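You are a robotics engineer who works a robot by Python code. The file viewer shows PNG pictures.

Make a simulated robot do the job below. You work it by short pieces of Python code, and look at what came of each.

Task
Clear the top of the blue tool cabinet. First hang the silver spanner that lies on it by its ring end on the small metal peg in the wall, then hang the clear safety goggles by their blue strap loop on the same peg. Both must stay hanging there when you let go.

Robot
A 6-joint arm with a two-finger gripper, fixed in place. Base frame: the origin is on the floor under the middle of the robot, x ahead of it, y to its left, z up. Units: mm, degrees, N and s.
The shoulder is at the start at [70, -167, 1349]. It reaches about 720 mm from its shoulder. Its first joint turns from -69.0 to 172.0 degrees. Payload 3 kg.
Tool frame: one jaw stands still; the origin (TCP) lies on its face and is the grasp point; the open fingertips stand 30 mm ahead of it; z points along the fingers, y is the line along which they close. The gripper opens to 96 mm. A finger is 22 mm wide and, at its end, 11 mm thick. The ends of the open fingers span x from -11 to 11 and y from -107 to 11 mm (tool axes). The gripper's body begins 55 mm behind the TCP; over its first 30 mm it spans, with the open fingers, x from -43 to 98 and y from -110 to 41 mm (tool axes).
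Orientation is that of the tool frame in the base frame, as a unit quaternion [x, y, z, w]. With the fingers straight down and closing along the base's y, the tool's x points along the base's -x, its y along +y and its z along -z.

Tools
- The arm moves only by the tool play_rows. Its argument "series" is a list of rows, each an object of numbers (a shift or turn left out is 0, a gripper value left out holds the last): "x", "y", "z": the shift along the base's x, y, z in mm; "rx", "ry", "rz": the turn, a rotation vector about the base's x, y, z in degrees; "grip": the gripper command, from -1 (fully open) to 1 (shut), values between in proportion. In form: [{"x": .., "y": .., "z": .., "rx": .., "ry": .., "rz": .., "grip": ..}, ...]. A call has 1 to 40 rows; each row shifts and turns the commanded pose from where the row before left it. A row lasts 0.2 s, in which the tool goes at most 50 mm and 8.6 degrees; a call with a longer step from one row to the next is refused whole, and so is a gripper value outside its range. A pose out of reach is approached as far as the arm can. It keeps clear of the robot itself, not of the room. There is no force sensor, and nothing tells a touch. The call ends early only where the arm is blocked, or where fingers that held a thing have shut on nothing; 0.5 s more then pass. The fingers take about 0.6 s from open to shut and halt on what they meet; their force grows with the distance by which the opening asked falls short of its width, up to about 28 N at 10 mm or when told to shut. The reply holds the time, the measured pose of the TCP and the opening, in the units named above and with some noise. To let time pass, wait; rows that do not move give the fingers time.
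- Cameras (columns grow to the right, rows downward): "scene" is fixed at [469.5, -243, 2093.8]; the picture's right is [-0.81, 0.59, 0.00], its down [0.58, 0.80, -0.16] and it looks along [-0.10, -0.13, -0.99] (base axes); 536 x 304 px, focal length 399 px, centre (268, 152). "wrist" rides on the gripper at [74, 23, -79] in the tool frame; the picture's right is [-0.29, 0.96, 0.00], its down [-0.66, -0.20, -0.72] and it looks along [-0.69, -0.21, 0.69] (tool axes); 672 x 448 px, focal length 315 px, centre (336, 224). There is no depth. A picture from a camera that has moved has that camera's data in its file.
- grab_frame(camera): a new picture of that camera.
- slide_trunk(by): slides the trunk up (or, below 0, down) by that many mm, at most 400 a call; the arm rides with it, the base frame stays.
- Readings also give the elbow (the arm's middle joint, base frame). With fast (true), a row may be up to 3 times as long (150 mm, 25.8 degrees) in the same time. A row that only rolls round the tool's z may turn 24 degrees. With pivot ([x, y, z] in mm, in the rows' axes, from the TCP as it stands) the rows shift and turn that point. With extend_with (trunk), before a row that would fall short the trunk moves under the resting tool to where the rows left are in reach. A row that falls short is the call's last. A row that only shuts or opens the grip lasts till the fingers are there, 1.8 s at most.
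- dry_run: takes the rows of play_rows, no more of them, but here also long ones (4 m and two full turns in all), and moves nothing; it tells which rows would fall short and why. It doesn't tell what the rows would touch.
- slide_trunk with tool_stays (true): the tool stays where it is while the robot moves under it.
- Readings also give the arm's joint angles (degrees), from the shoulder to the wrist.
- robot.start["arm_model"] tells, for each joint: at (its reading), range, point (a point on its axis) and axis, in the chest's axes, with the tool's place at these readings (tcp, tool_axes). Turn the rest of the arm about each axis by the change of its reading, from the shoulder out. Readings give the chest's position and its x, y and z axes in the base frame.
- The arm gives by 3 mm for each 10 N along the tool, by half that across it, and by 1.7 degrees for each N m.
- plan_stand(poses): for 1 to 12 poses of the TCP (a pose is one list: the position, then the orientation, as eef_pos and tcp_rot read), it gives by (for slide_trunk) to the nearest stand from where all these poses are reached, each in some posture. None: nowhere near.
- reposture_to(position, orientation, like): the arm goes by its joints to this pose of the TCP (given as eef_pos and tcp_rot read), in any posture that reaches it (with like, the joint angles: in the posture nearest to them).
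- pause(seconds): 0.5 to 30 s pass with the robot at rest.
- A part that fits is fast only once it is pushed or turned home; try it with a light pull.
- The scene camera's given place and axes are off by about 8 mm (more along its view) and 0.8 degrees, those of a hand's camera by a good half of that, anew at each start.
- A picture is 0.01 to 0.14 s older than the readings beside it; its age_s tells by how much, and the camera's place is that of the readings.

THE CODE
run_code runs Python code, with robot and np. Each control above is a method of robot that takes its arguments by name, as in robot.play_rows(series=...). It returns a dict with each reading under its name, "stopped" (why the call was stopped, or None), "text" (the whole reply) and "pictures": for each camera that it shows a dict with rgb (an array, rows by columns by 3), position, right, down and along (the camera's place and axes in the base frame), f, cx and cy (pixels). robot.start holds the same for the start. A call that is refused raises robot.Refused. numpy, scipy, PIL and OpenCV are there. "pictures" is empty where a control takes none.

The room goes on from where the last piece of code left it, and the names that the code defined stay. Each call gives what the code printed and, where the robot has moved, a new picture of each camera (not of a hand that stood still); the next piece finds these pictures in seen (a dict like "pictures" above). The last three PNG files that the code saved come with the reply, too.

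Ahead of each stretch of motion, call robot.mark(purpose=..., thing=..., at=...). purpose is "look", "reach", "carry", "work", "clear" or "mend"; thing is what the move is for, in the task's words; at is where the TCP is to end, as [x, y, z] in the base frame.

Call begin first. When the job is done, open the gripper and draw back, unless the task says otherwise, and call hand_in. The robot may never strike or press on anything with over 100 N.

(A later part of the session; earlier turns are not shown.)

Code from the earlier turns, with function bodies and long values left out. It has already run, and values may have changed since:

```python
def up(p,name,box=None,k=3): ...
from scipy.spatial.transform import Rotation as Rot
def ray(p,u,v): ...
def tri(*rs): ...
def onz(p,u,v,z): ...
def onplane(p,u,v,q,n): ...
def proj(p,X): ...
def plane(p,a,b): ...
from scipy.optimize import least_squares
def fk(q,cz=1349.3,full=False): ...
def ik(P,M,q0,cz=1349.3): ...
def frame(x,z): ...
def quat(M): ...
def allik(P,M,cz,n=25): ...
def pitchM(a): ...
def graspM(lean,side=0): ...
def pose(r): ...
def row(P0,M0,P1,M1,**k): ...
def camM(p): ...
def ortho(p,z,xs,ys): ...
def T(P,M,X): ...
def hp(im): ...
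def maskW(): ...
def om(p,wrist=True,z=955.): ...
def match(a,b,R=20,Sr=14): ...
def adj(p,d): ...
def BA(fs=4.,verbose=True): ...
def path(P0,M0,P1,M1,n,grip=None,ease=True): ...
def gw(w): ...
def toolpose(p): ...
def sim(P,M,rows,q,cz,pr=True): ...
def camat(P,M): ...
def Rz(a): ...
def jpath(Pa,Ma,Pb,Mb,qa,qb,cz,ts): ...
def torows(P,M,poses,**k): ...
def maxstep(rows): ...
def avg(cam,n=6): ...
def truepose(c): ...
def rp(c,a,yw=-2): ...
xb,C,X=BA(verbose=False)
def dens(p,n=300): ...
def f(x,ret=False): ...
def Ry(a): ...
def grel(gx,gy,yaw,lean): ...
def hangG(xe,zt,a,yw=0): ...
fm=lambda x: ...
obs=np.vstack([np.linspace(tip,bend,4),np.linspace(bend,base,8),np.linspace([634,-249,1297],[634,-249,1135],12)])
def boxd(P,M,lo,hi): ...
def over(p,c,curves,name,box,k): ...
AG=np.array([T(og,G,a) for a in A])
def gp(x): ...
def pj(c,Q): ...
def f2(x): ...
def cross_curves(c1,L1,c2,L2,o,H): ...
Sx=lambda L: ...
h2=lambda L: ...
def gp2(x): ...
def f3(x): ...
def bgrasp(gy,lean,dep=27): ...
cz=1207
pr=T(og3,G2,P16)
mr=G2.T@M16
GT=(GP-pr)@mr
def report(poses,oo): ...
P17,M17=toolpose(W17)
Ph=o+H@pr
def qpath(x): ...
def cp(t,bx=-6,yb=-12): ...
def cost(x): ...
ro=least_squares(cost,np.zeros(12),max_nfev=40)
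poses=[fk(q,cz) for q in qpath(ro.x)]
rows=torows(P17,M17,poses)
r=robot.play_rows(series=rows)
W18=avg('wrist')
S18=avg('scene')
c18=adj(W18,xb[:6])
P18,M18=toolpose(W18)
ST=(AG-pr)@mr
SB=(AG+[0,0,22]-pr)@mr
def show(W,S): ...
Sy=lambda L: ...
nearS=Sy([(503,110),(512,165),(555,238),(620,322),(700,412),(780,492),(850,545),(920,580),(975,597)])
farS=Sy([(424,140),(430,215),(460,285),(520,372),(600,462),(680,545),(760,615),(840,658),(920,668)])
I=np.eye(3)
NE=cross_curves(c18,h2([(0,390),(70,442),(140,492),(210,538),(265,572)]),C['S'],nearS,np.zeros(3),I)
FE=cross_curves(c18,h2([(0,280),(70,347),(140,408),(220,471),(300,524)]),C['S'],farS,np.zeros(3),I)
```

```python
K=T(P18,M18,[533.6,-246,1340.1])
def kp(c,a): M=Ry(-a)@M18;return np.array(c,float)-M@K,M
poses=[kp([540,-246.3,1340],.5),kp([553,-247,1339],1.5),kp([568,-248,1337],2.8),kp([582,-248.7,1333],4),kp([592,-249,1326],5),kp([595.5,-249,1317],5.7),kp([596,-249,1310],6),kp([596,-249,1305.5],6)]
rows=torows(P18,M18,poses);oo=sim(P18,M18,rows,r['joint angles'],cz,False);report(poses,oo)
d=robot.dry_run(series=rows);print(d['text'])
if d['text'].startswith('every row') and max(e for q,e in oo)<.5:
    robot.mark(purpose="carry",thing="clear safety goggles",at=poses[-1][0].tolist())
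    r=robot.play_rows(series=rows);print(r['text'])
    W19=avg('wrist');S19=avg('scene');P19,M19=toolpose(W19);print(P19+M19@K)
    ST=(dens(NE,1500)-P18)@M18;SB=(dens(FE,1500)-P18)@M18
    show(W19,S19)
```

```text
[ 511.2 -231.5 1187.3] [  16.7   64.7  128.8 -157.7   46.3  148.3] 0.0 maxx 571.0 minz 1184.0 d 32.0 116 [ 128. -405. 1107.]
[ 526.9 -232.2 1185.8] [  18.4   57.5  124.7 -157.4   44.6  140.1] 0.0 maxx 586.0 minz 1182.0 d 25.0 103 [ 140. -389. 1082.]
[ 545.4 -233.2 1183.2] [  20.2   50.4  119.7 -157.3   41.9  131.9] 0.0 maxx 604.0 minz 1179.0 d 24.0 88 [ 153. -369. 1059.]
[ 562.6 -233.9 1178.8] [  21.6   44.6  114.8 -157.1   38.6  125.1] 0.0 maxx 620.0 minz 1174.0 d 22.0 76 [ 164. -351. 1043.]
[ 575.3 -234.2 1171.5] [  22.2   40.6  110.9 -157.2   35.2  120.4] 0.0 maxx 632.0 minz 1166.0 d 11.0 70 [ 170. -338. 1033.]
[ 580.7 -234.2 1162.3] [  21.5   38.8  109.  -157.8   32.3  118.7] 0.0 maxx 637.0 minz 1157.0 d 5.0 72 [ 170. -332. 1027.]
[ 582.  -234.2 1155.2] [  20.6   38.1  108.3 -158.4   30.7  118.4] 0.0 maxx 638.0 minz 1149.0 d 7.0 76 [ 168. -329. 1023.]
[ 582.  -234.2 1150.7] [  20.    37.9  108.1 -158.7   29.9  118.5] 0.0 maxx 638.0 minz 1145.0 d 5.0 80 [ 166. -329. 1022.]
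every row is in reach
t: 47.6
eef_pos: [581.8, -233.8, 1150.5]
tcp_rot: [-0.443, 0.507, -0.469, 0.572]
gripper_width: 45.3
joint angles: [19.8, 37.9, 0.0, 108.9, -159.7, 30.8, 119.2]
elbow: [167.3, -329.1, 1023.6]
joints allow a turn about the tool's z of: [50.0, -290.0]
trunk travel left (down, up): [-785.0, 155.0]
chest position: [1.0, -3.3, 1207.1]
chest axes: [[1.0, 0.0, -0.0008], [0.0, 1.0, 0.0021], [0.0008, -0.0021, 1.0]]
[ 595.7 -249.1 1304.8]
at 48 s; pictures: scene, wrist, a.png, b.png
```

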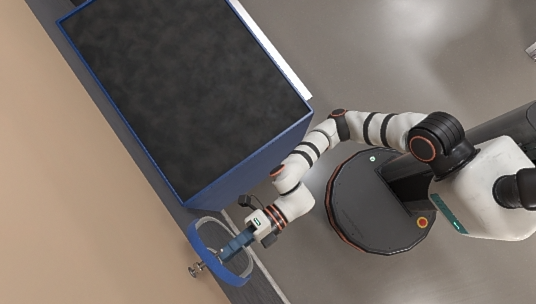

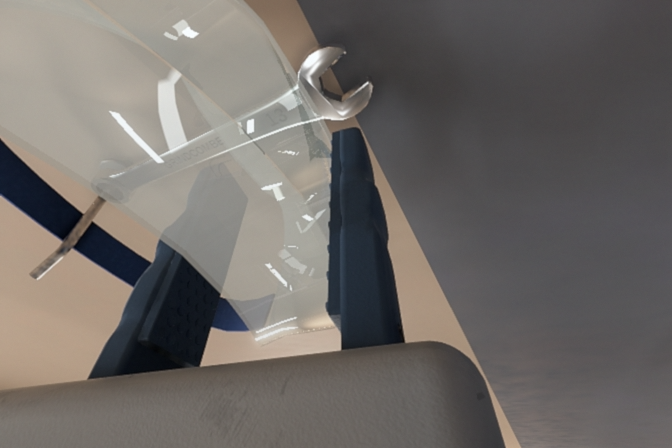

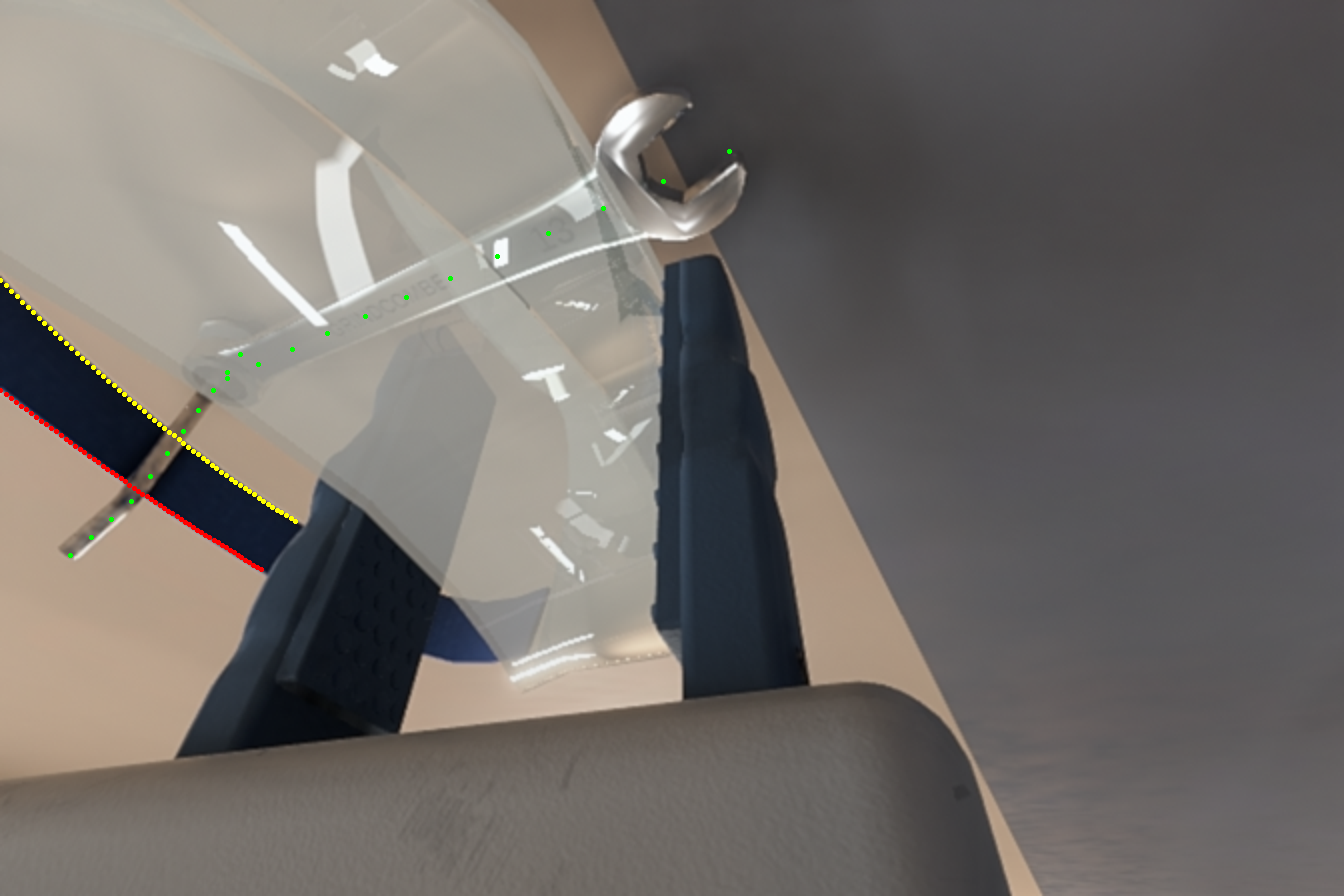

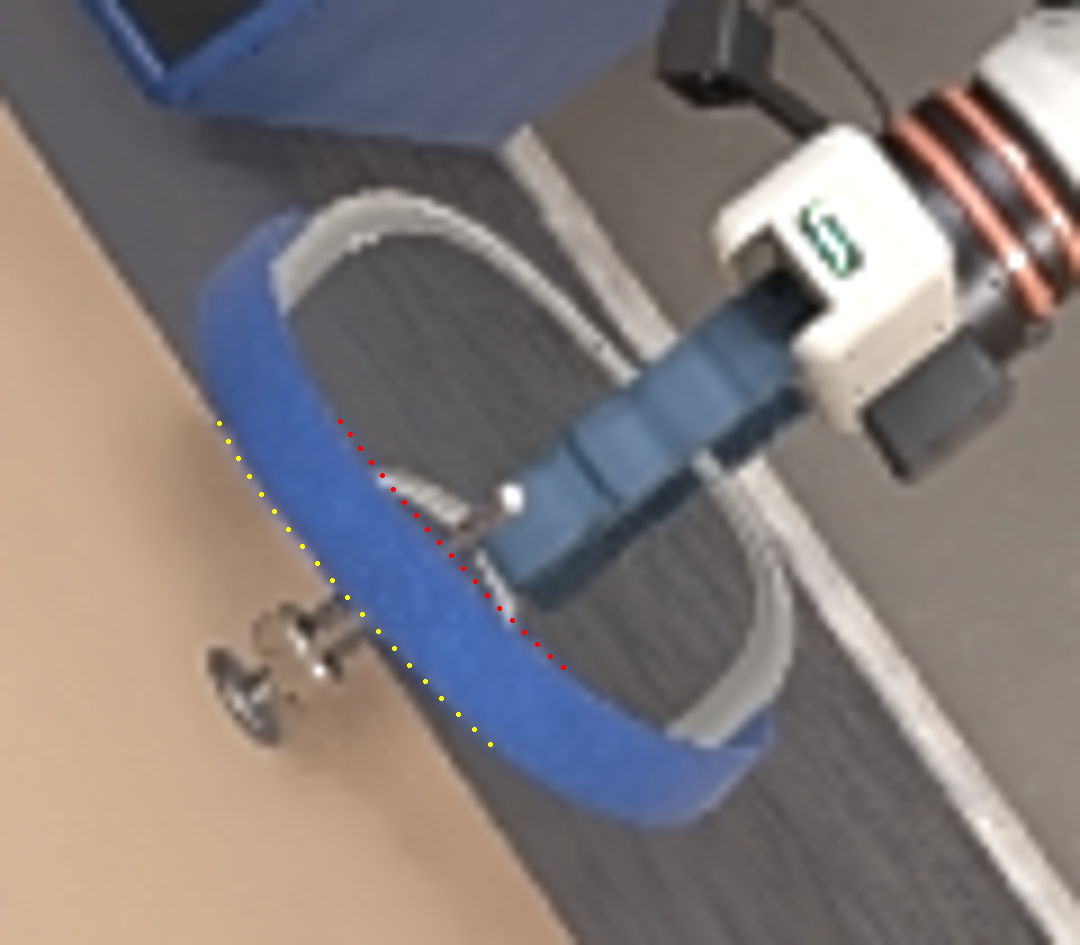

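```python
q19=np.array(r['joint angles'])
Pr=P19+M19@[0,14,0]
rel=[(P19+M19@[0,1.5,0],M19),(P19+M19@[0,1.5,0],M19),(P19+M19@[0,4.5,0],M19),(P19+M19@[0,9.5,0],M19),(Pr,M19)]
def back(d,a,yw=0):
    M=Rz(yw)@Ry(a)@M19;t=Pr+M19@[0,0,30-d];return t-M@[0,0,30],M
out=[back(7,0),back(22,1),back(42,3,1),back(62,6,2),back(80,10,3),back(94,14,4),back(100,16,4)]
rows=torows(P19,M19,rel+out);rows[1]={'grip':gw(72)}
oo=sim(P19,M19,rows,q19,cz);print([fk(q,cz,True)[2][3].round() for q,e in oo])
d=robot.dry_run(series=rows);print(d['text'])
robot.mark(purpose="clear",thing="clear safety goggles",at=out[-1][0].tolist())
r=robot.play_rows(series=rows[:5]);print(r['text'])
W20=avg('wrist',1);S20=avg('scene',3);up(W20,'a.png',k=2);up(S20,'b.png',(165,195,285,300),9)
```

```text
[ 581.2 -234.3 1148.6] [  19.7   38.     0.   108.3 -159.2   30.1  118.9] 0.0
[ 581.2 -234.3 1148.6] [  19.7   38.     0.   108.3 -159.2   30.1  118.9] 0.0
[ 581.5 -233.8 1145.6] [  19.3   37.7    0.   108.2 -159.5   29.7  118.7] 0.0
[ 581.9 -232.9 1140.7] [  18.8   37.1    0.   107.8 -159.9   28.9  118.5] 0.0
[ 582.3 -232.2 1136.3] [  18.3   36.6    0.   107.5 -160.2   28.3  118.2] 0.0
[ 575.4 -232.4 1135.7] [  16.9   38.3    0.   109.7 -161.9   28.8  121.7] 0.0
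[ 560.4 -232.9 1134.8] [  14.3   42.8    0.   114.4 -164.    31.4  128.5] 0.3
[ 540.5 -234.1 1133.9] [  11.1   50.9    0.   119.6 -164.    33.9  137.3] 0.9
[ 520.6 -235.3 1133.6] [   8.    61.1    0.   124.9 -164.    36.7  148.1] 0.1
[ 502.8 -236.4 1134. ] [   5.9   72.9    0.   128.8 -161.4   38.7  158.3] 0.0
[ 489.1 -237.4 1134.8] [   4.4   84.4    0.   131.1 -157.9   38.5  167.2] 0.0
[ 483.3 -237.6 1135.3] [   4.2   89.     0.   132.  -155.8   38.8  170.2] 0.0
[array([ 165., -329., 1021.]), array([ 165., -329., 1021.]), array([ 164., -328., 1020.]), array([ 163., -326., 1018.]), array([ 162., -324., 1015.]), array([ 156., -330., 1018.]), array([ 144., -345., 1027.]), array([ 129., -371., 1050.]), array([ 115., -397., 1085.]), array([ 105., -418., 1133.]), array([  99., -429., 1184.]), array([  97., -430., 1204.])]
every row is in reach
t: 49.4
eef_pos: [581.4, -233.6, 1137.0]
tcp_rot: [-0.442, 0.508, -0.468, 0.572]
gripper_width: 72.3
joint angles: [18.0, 37.0, 0.0, 108.6, -161.0, 29.0, 119.4]
elbow: [161.0, -326.0, 1017.5]
joints allow a turn about the tool's z of: [50.0, -290.0]
trunk travel left (down, up): [-785.0, 155.0]
chest position: [0.8, -3.2, 1207.1]
chest axes: [[1.0, 0.0, -0.0007], [0.0, 1.0, 0.002], [0.0007, -0.002, 1.0]]
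at 49 s; pictures: scene, wrist, a.png, b.png
```

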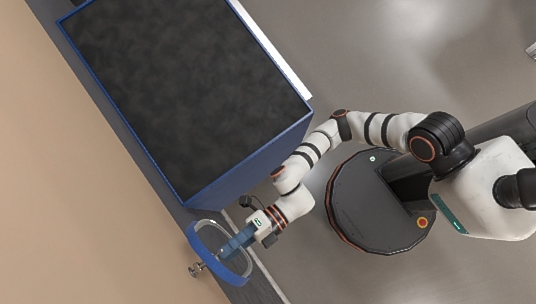

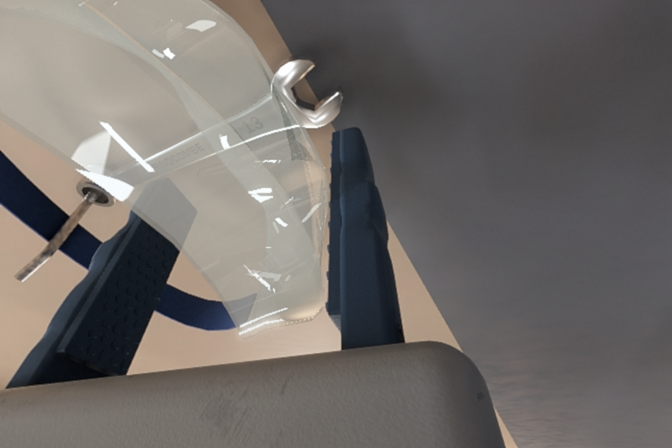

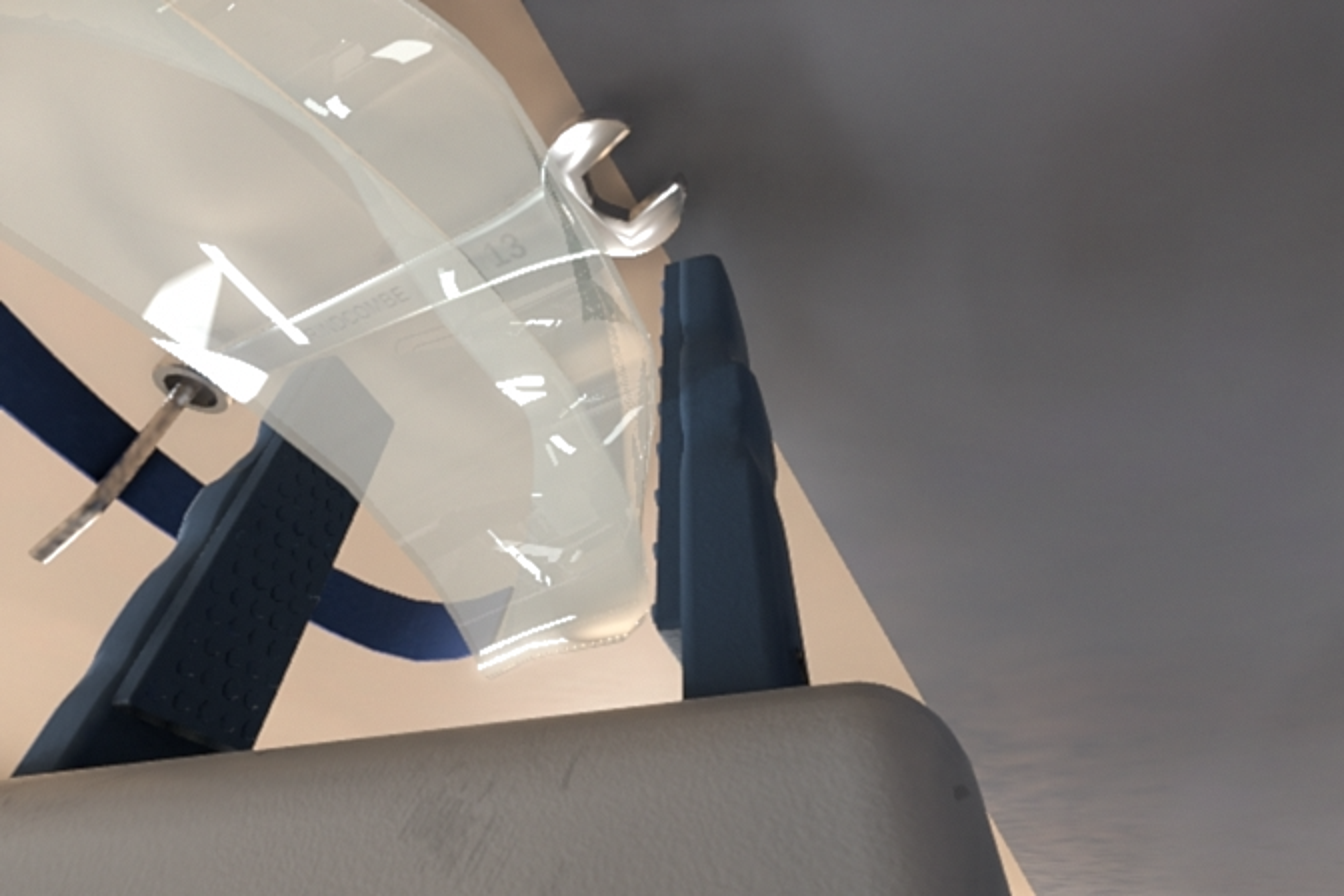

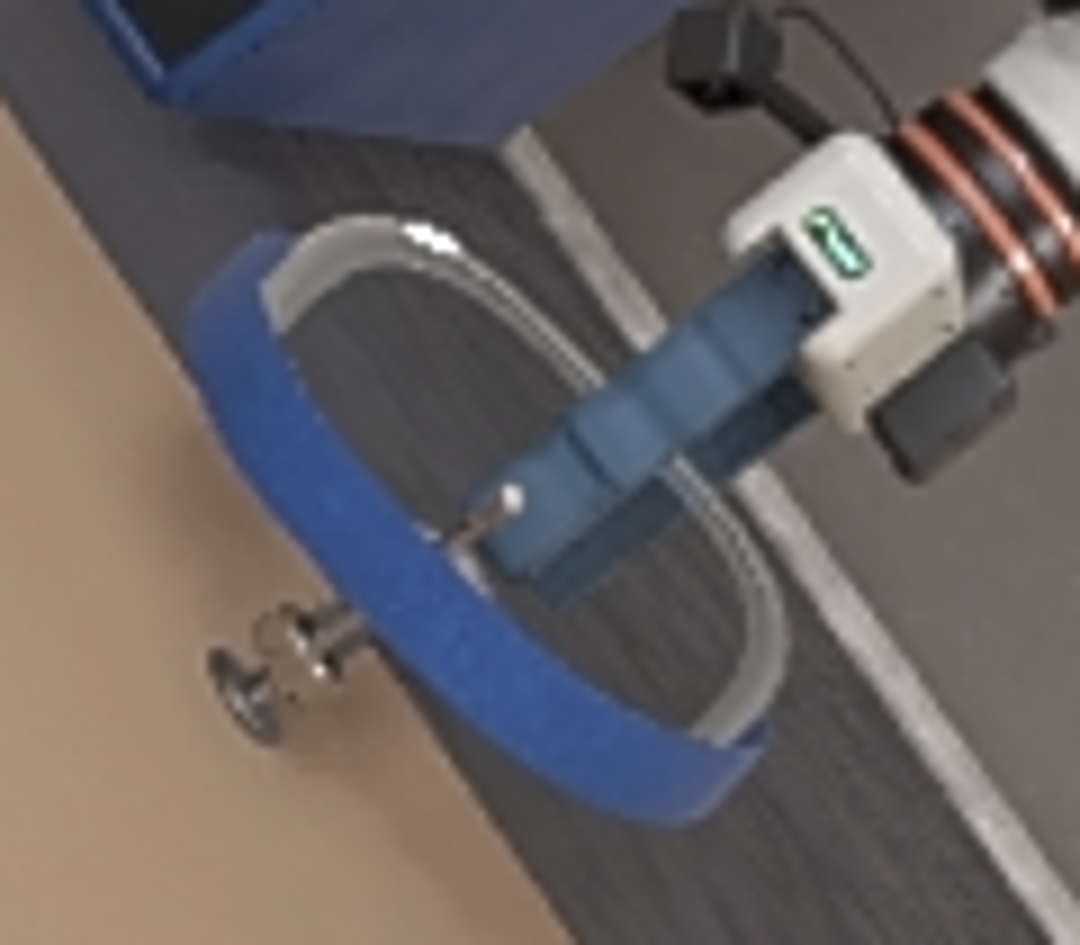

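```python
P20,M20=toolpose(W20);q20=np.array(r['joint angles'])
def back(d,a,yw=0,dy=0,dz=0):
    M=Rz(yw)@Ry(a)@M20;t=P20+M20@[0,0,30-d]+[0,dy,dz];return t-M@[0,0,30],M
out=[back(7,.3,.7),back(22,1.5,2),back(42,4,3.5),back(64,8,4.5),back(88,13,5.5,5,2),back(110,19,6,14,5),back(126,24,6,22,8),back(132,26,6,25,9)]
rows=torows(P20,M20,out)
for k in rows[4:]: k['grip']=-1
oo=sim(P20,M20,rows,q20,cz);print([fk(q,cz,True)[2][3].round() for q,e in oo],maxstep(rows))
d=robot.dry_run(series=rows);print(d['text'])
if d['text'].startswith('every row') and max(e for q,e in oo)<.5:
    robot.mark(purpose="clear",thing="clear safety goggles",at=out[-1][0].tolist())
    r=robot.play_rows(series=rows);print(r['text'])
    W21=avg('wrist',1);S21=avg('scene',3);up(W21,'a.png',k=2);up(S21,'b.png',(165,195,285,300),9)
```

```text
[ 572.8 -233.1 1136.5] [  16.6   39.7    0.   110.  -160.3   28.8  121.8] 0.0
[ 557.9 -234.2 1135.8] [  13.9   45.4    0.   113.7 -159.7   29.6  127.5] 0.0
[ 538.  -235.7 1135.2] [  10.6   54.6    0.   118.7 -159.2   31.3  136.9] 0.0
[ 516.2 -236.9 1135.2] [   7.5   67.     0.   124.3 -158.6   34.1  149.5] 0.0
[ 492.6 -233.2 1137.6] [   5.2   81.9    0.   129.9 -156.5   36.7  163.3] 0.0
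[ 471.3 -225.1 1141.6] [   6.1   93.4    0.   133.6 -148.3   38.6  169. ] 0.0
[ 456.1 -217.6 1145.7] [   9.    97.     0.   134.8 -137.6   41.1  165.1] 0.0
[ 450.5 -214.7 1147.1] [  10.4   97.2    0.   135.  -133.1   42.5  162.2] 0.0
[array([ 154., -335., 1021.]), array([ 141., -354., 1035.]), array([ 125., -381., 1063.]), array([ 110., -409., 1109.]), array([ 100., -427., 1173.]), array([  95., -429., 1225.]), array([  92., -428., 1243.]), array([  91., -428., 1244.])] (np.float64(23.994873163212556), np.float64(6.020778313048747))
every row is in reach
t: 51.5
eef_pos: [450.9, -216.0, 1145.2]
tcp_rot: [-0.568, 0.595, -0.331, 0.463]
gripper_width: 95.9
joint angles: [10.4, 96.5, 0.0, 135.2, -133.5, 42.9, 162.0]
elbow: [93.2, -429.5, 1241.6]
joints allow a turn about the tool's z of: [10.0, -330.0]
trunk travel left (down, up): [-785.0, 155.0]
chest position: [-0.8, -2.8, 1206.8]
chest axes: [[1.0, 0.0, -0.0001], [0.0, 1.0, 0.002], [0.0001, -0.002, 1.0]]
at 51 s; pictures: scene, wrist, a.png, b.png
```

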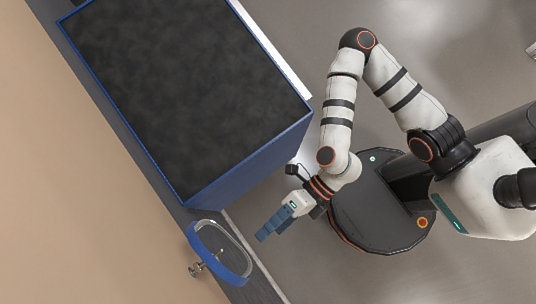

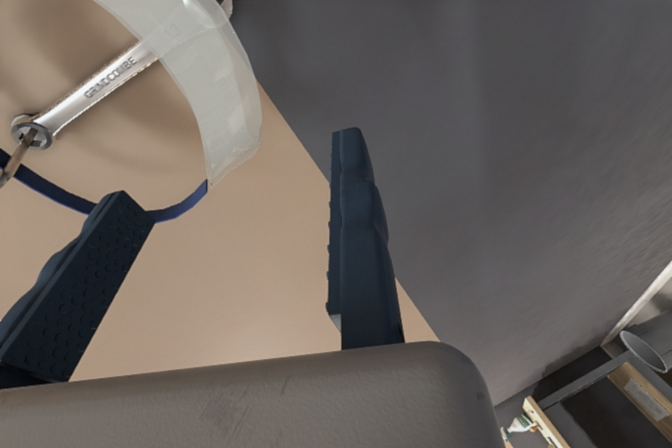

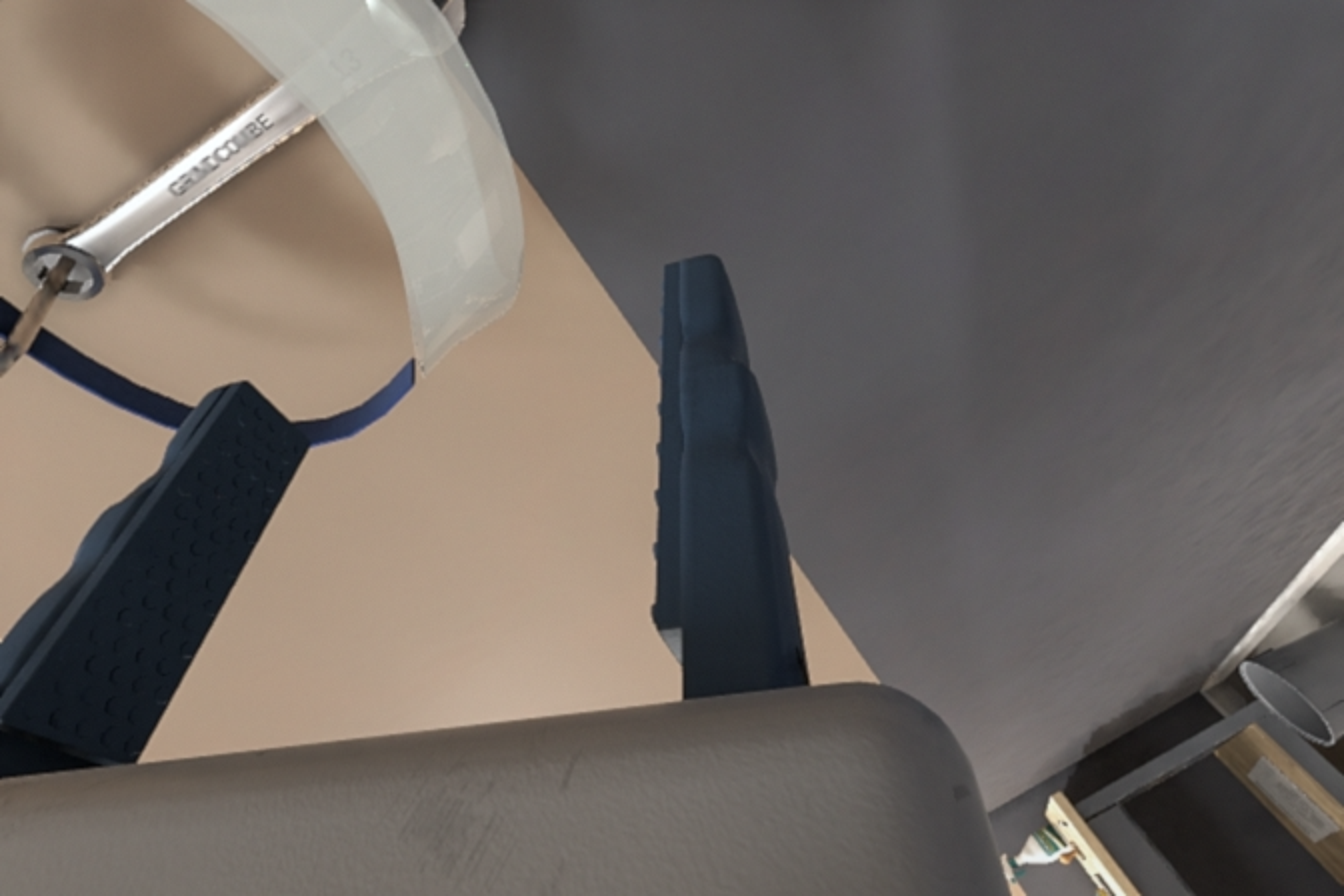

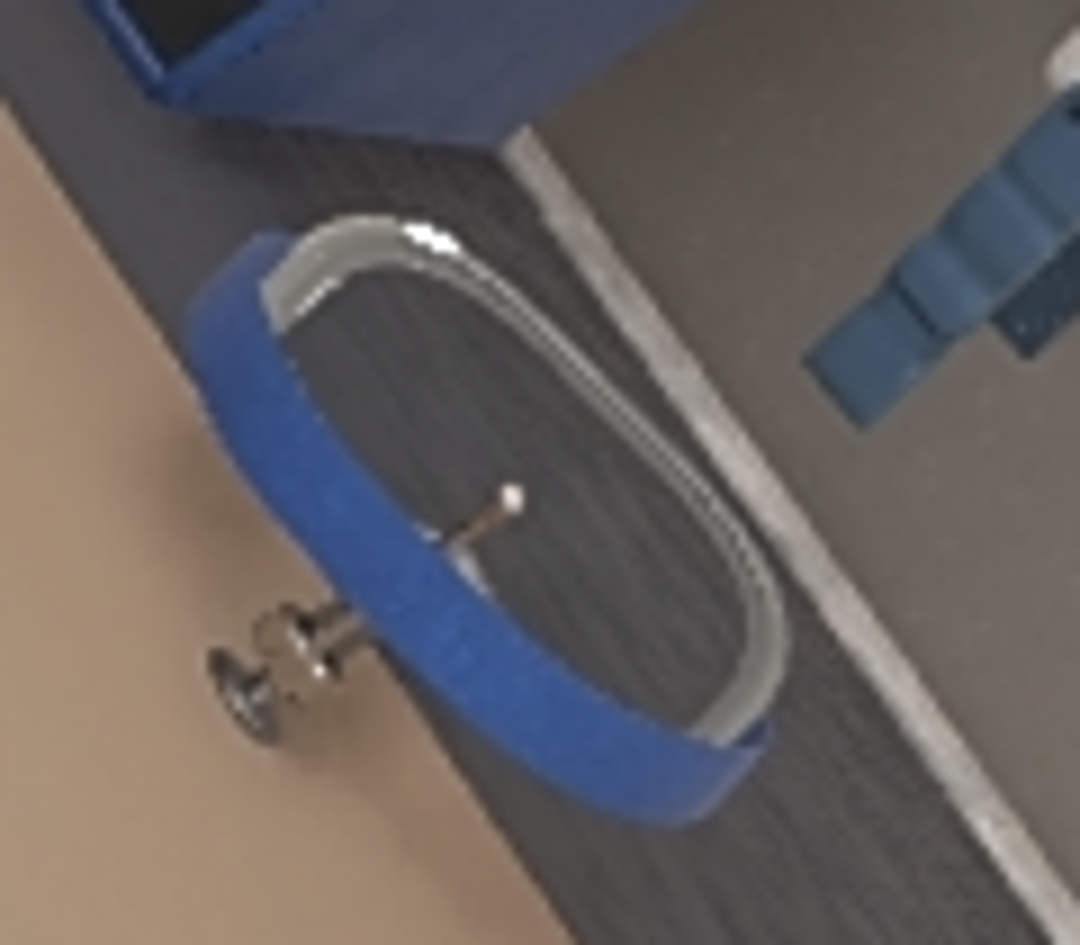

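Request:
hand_in()

```text
Handed in.
```

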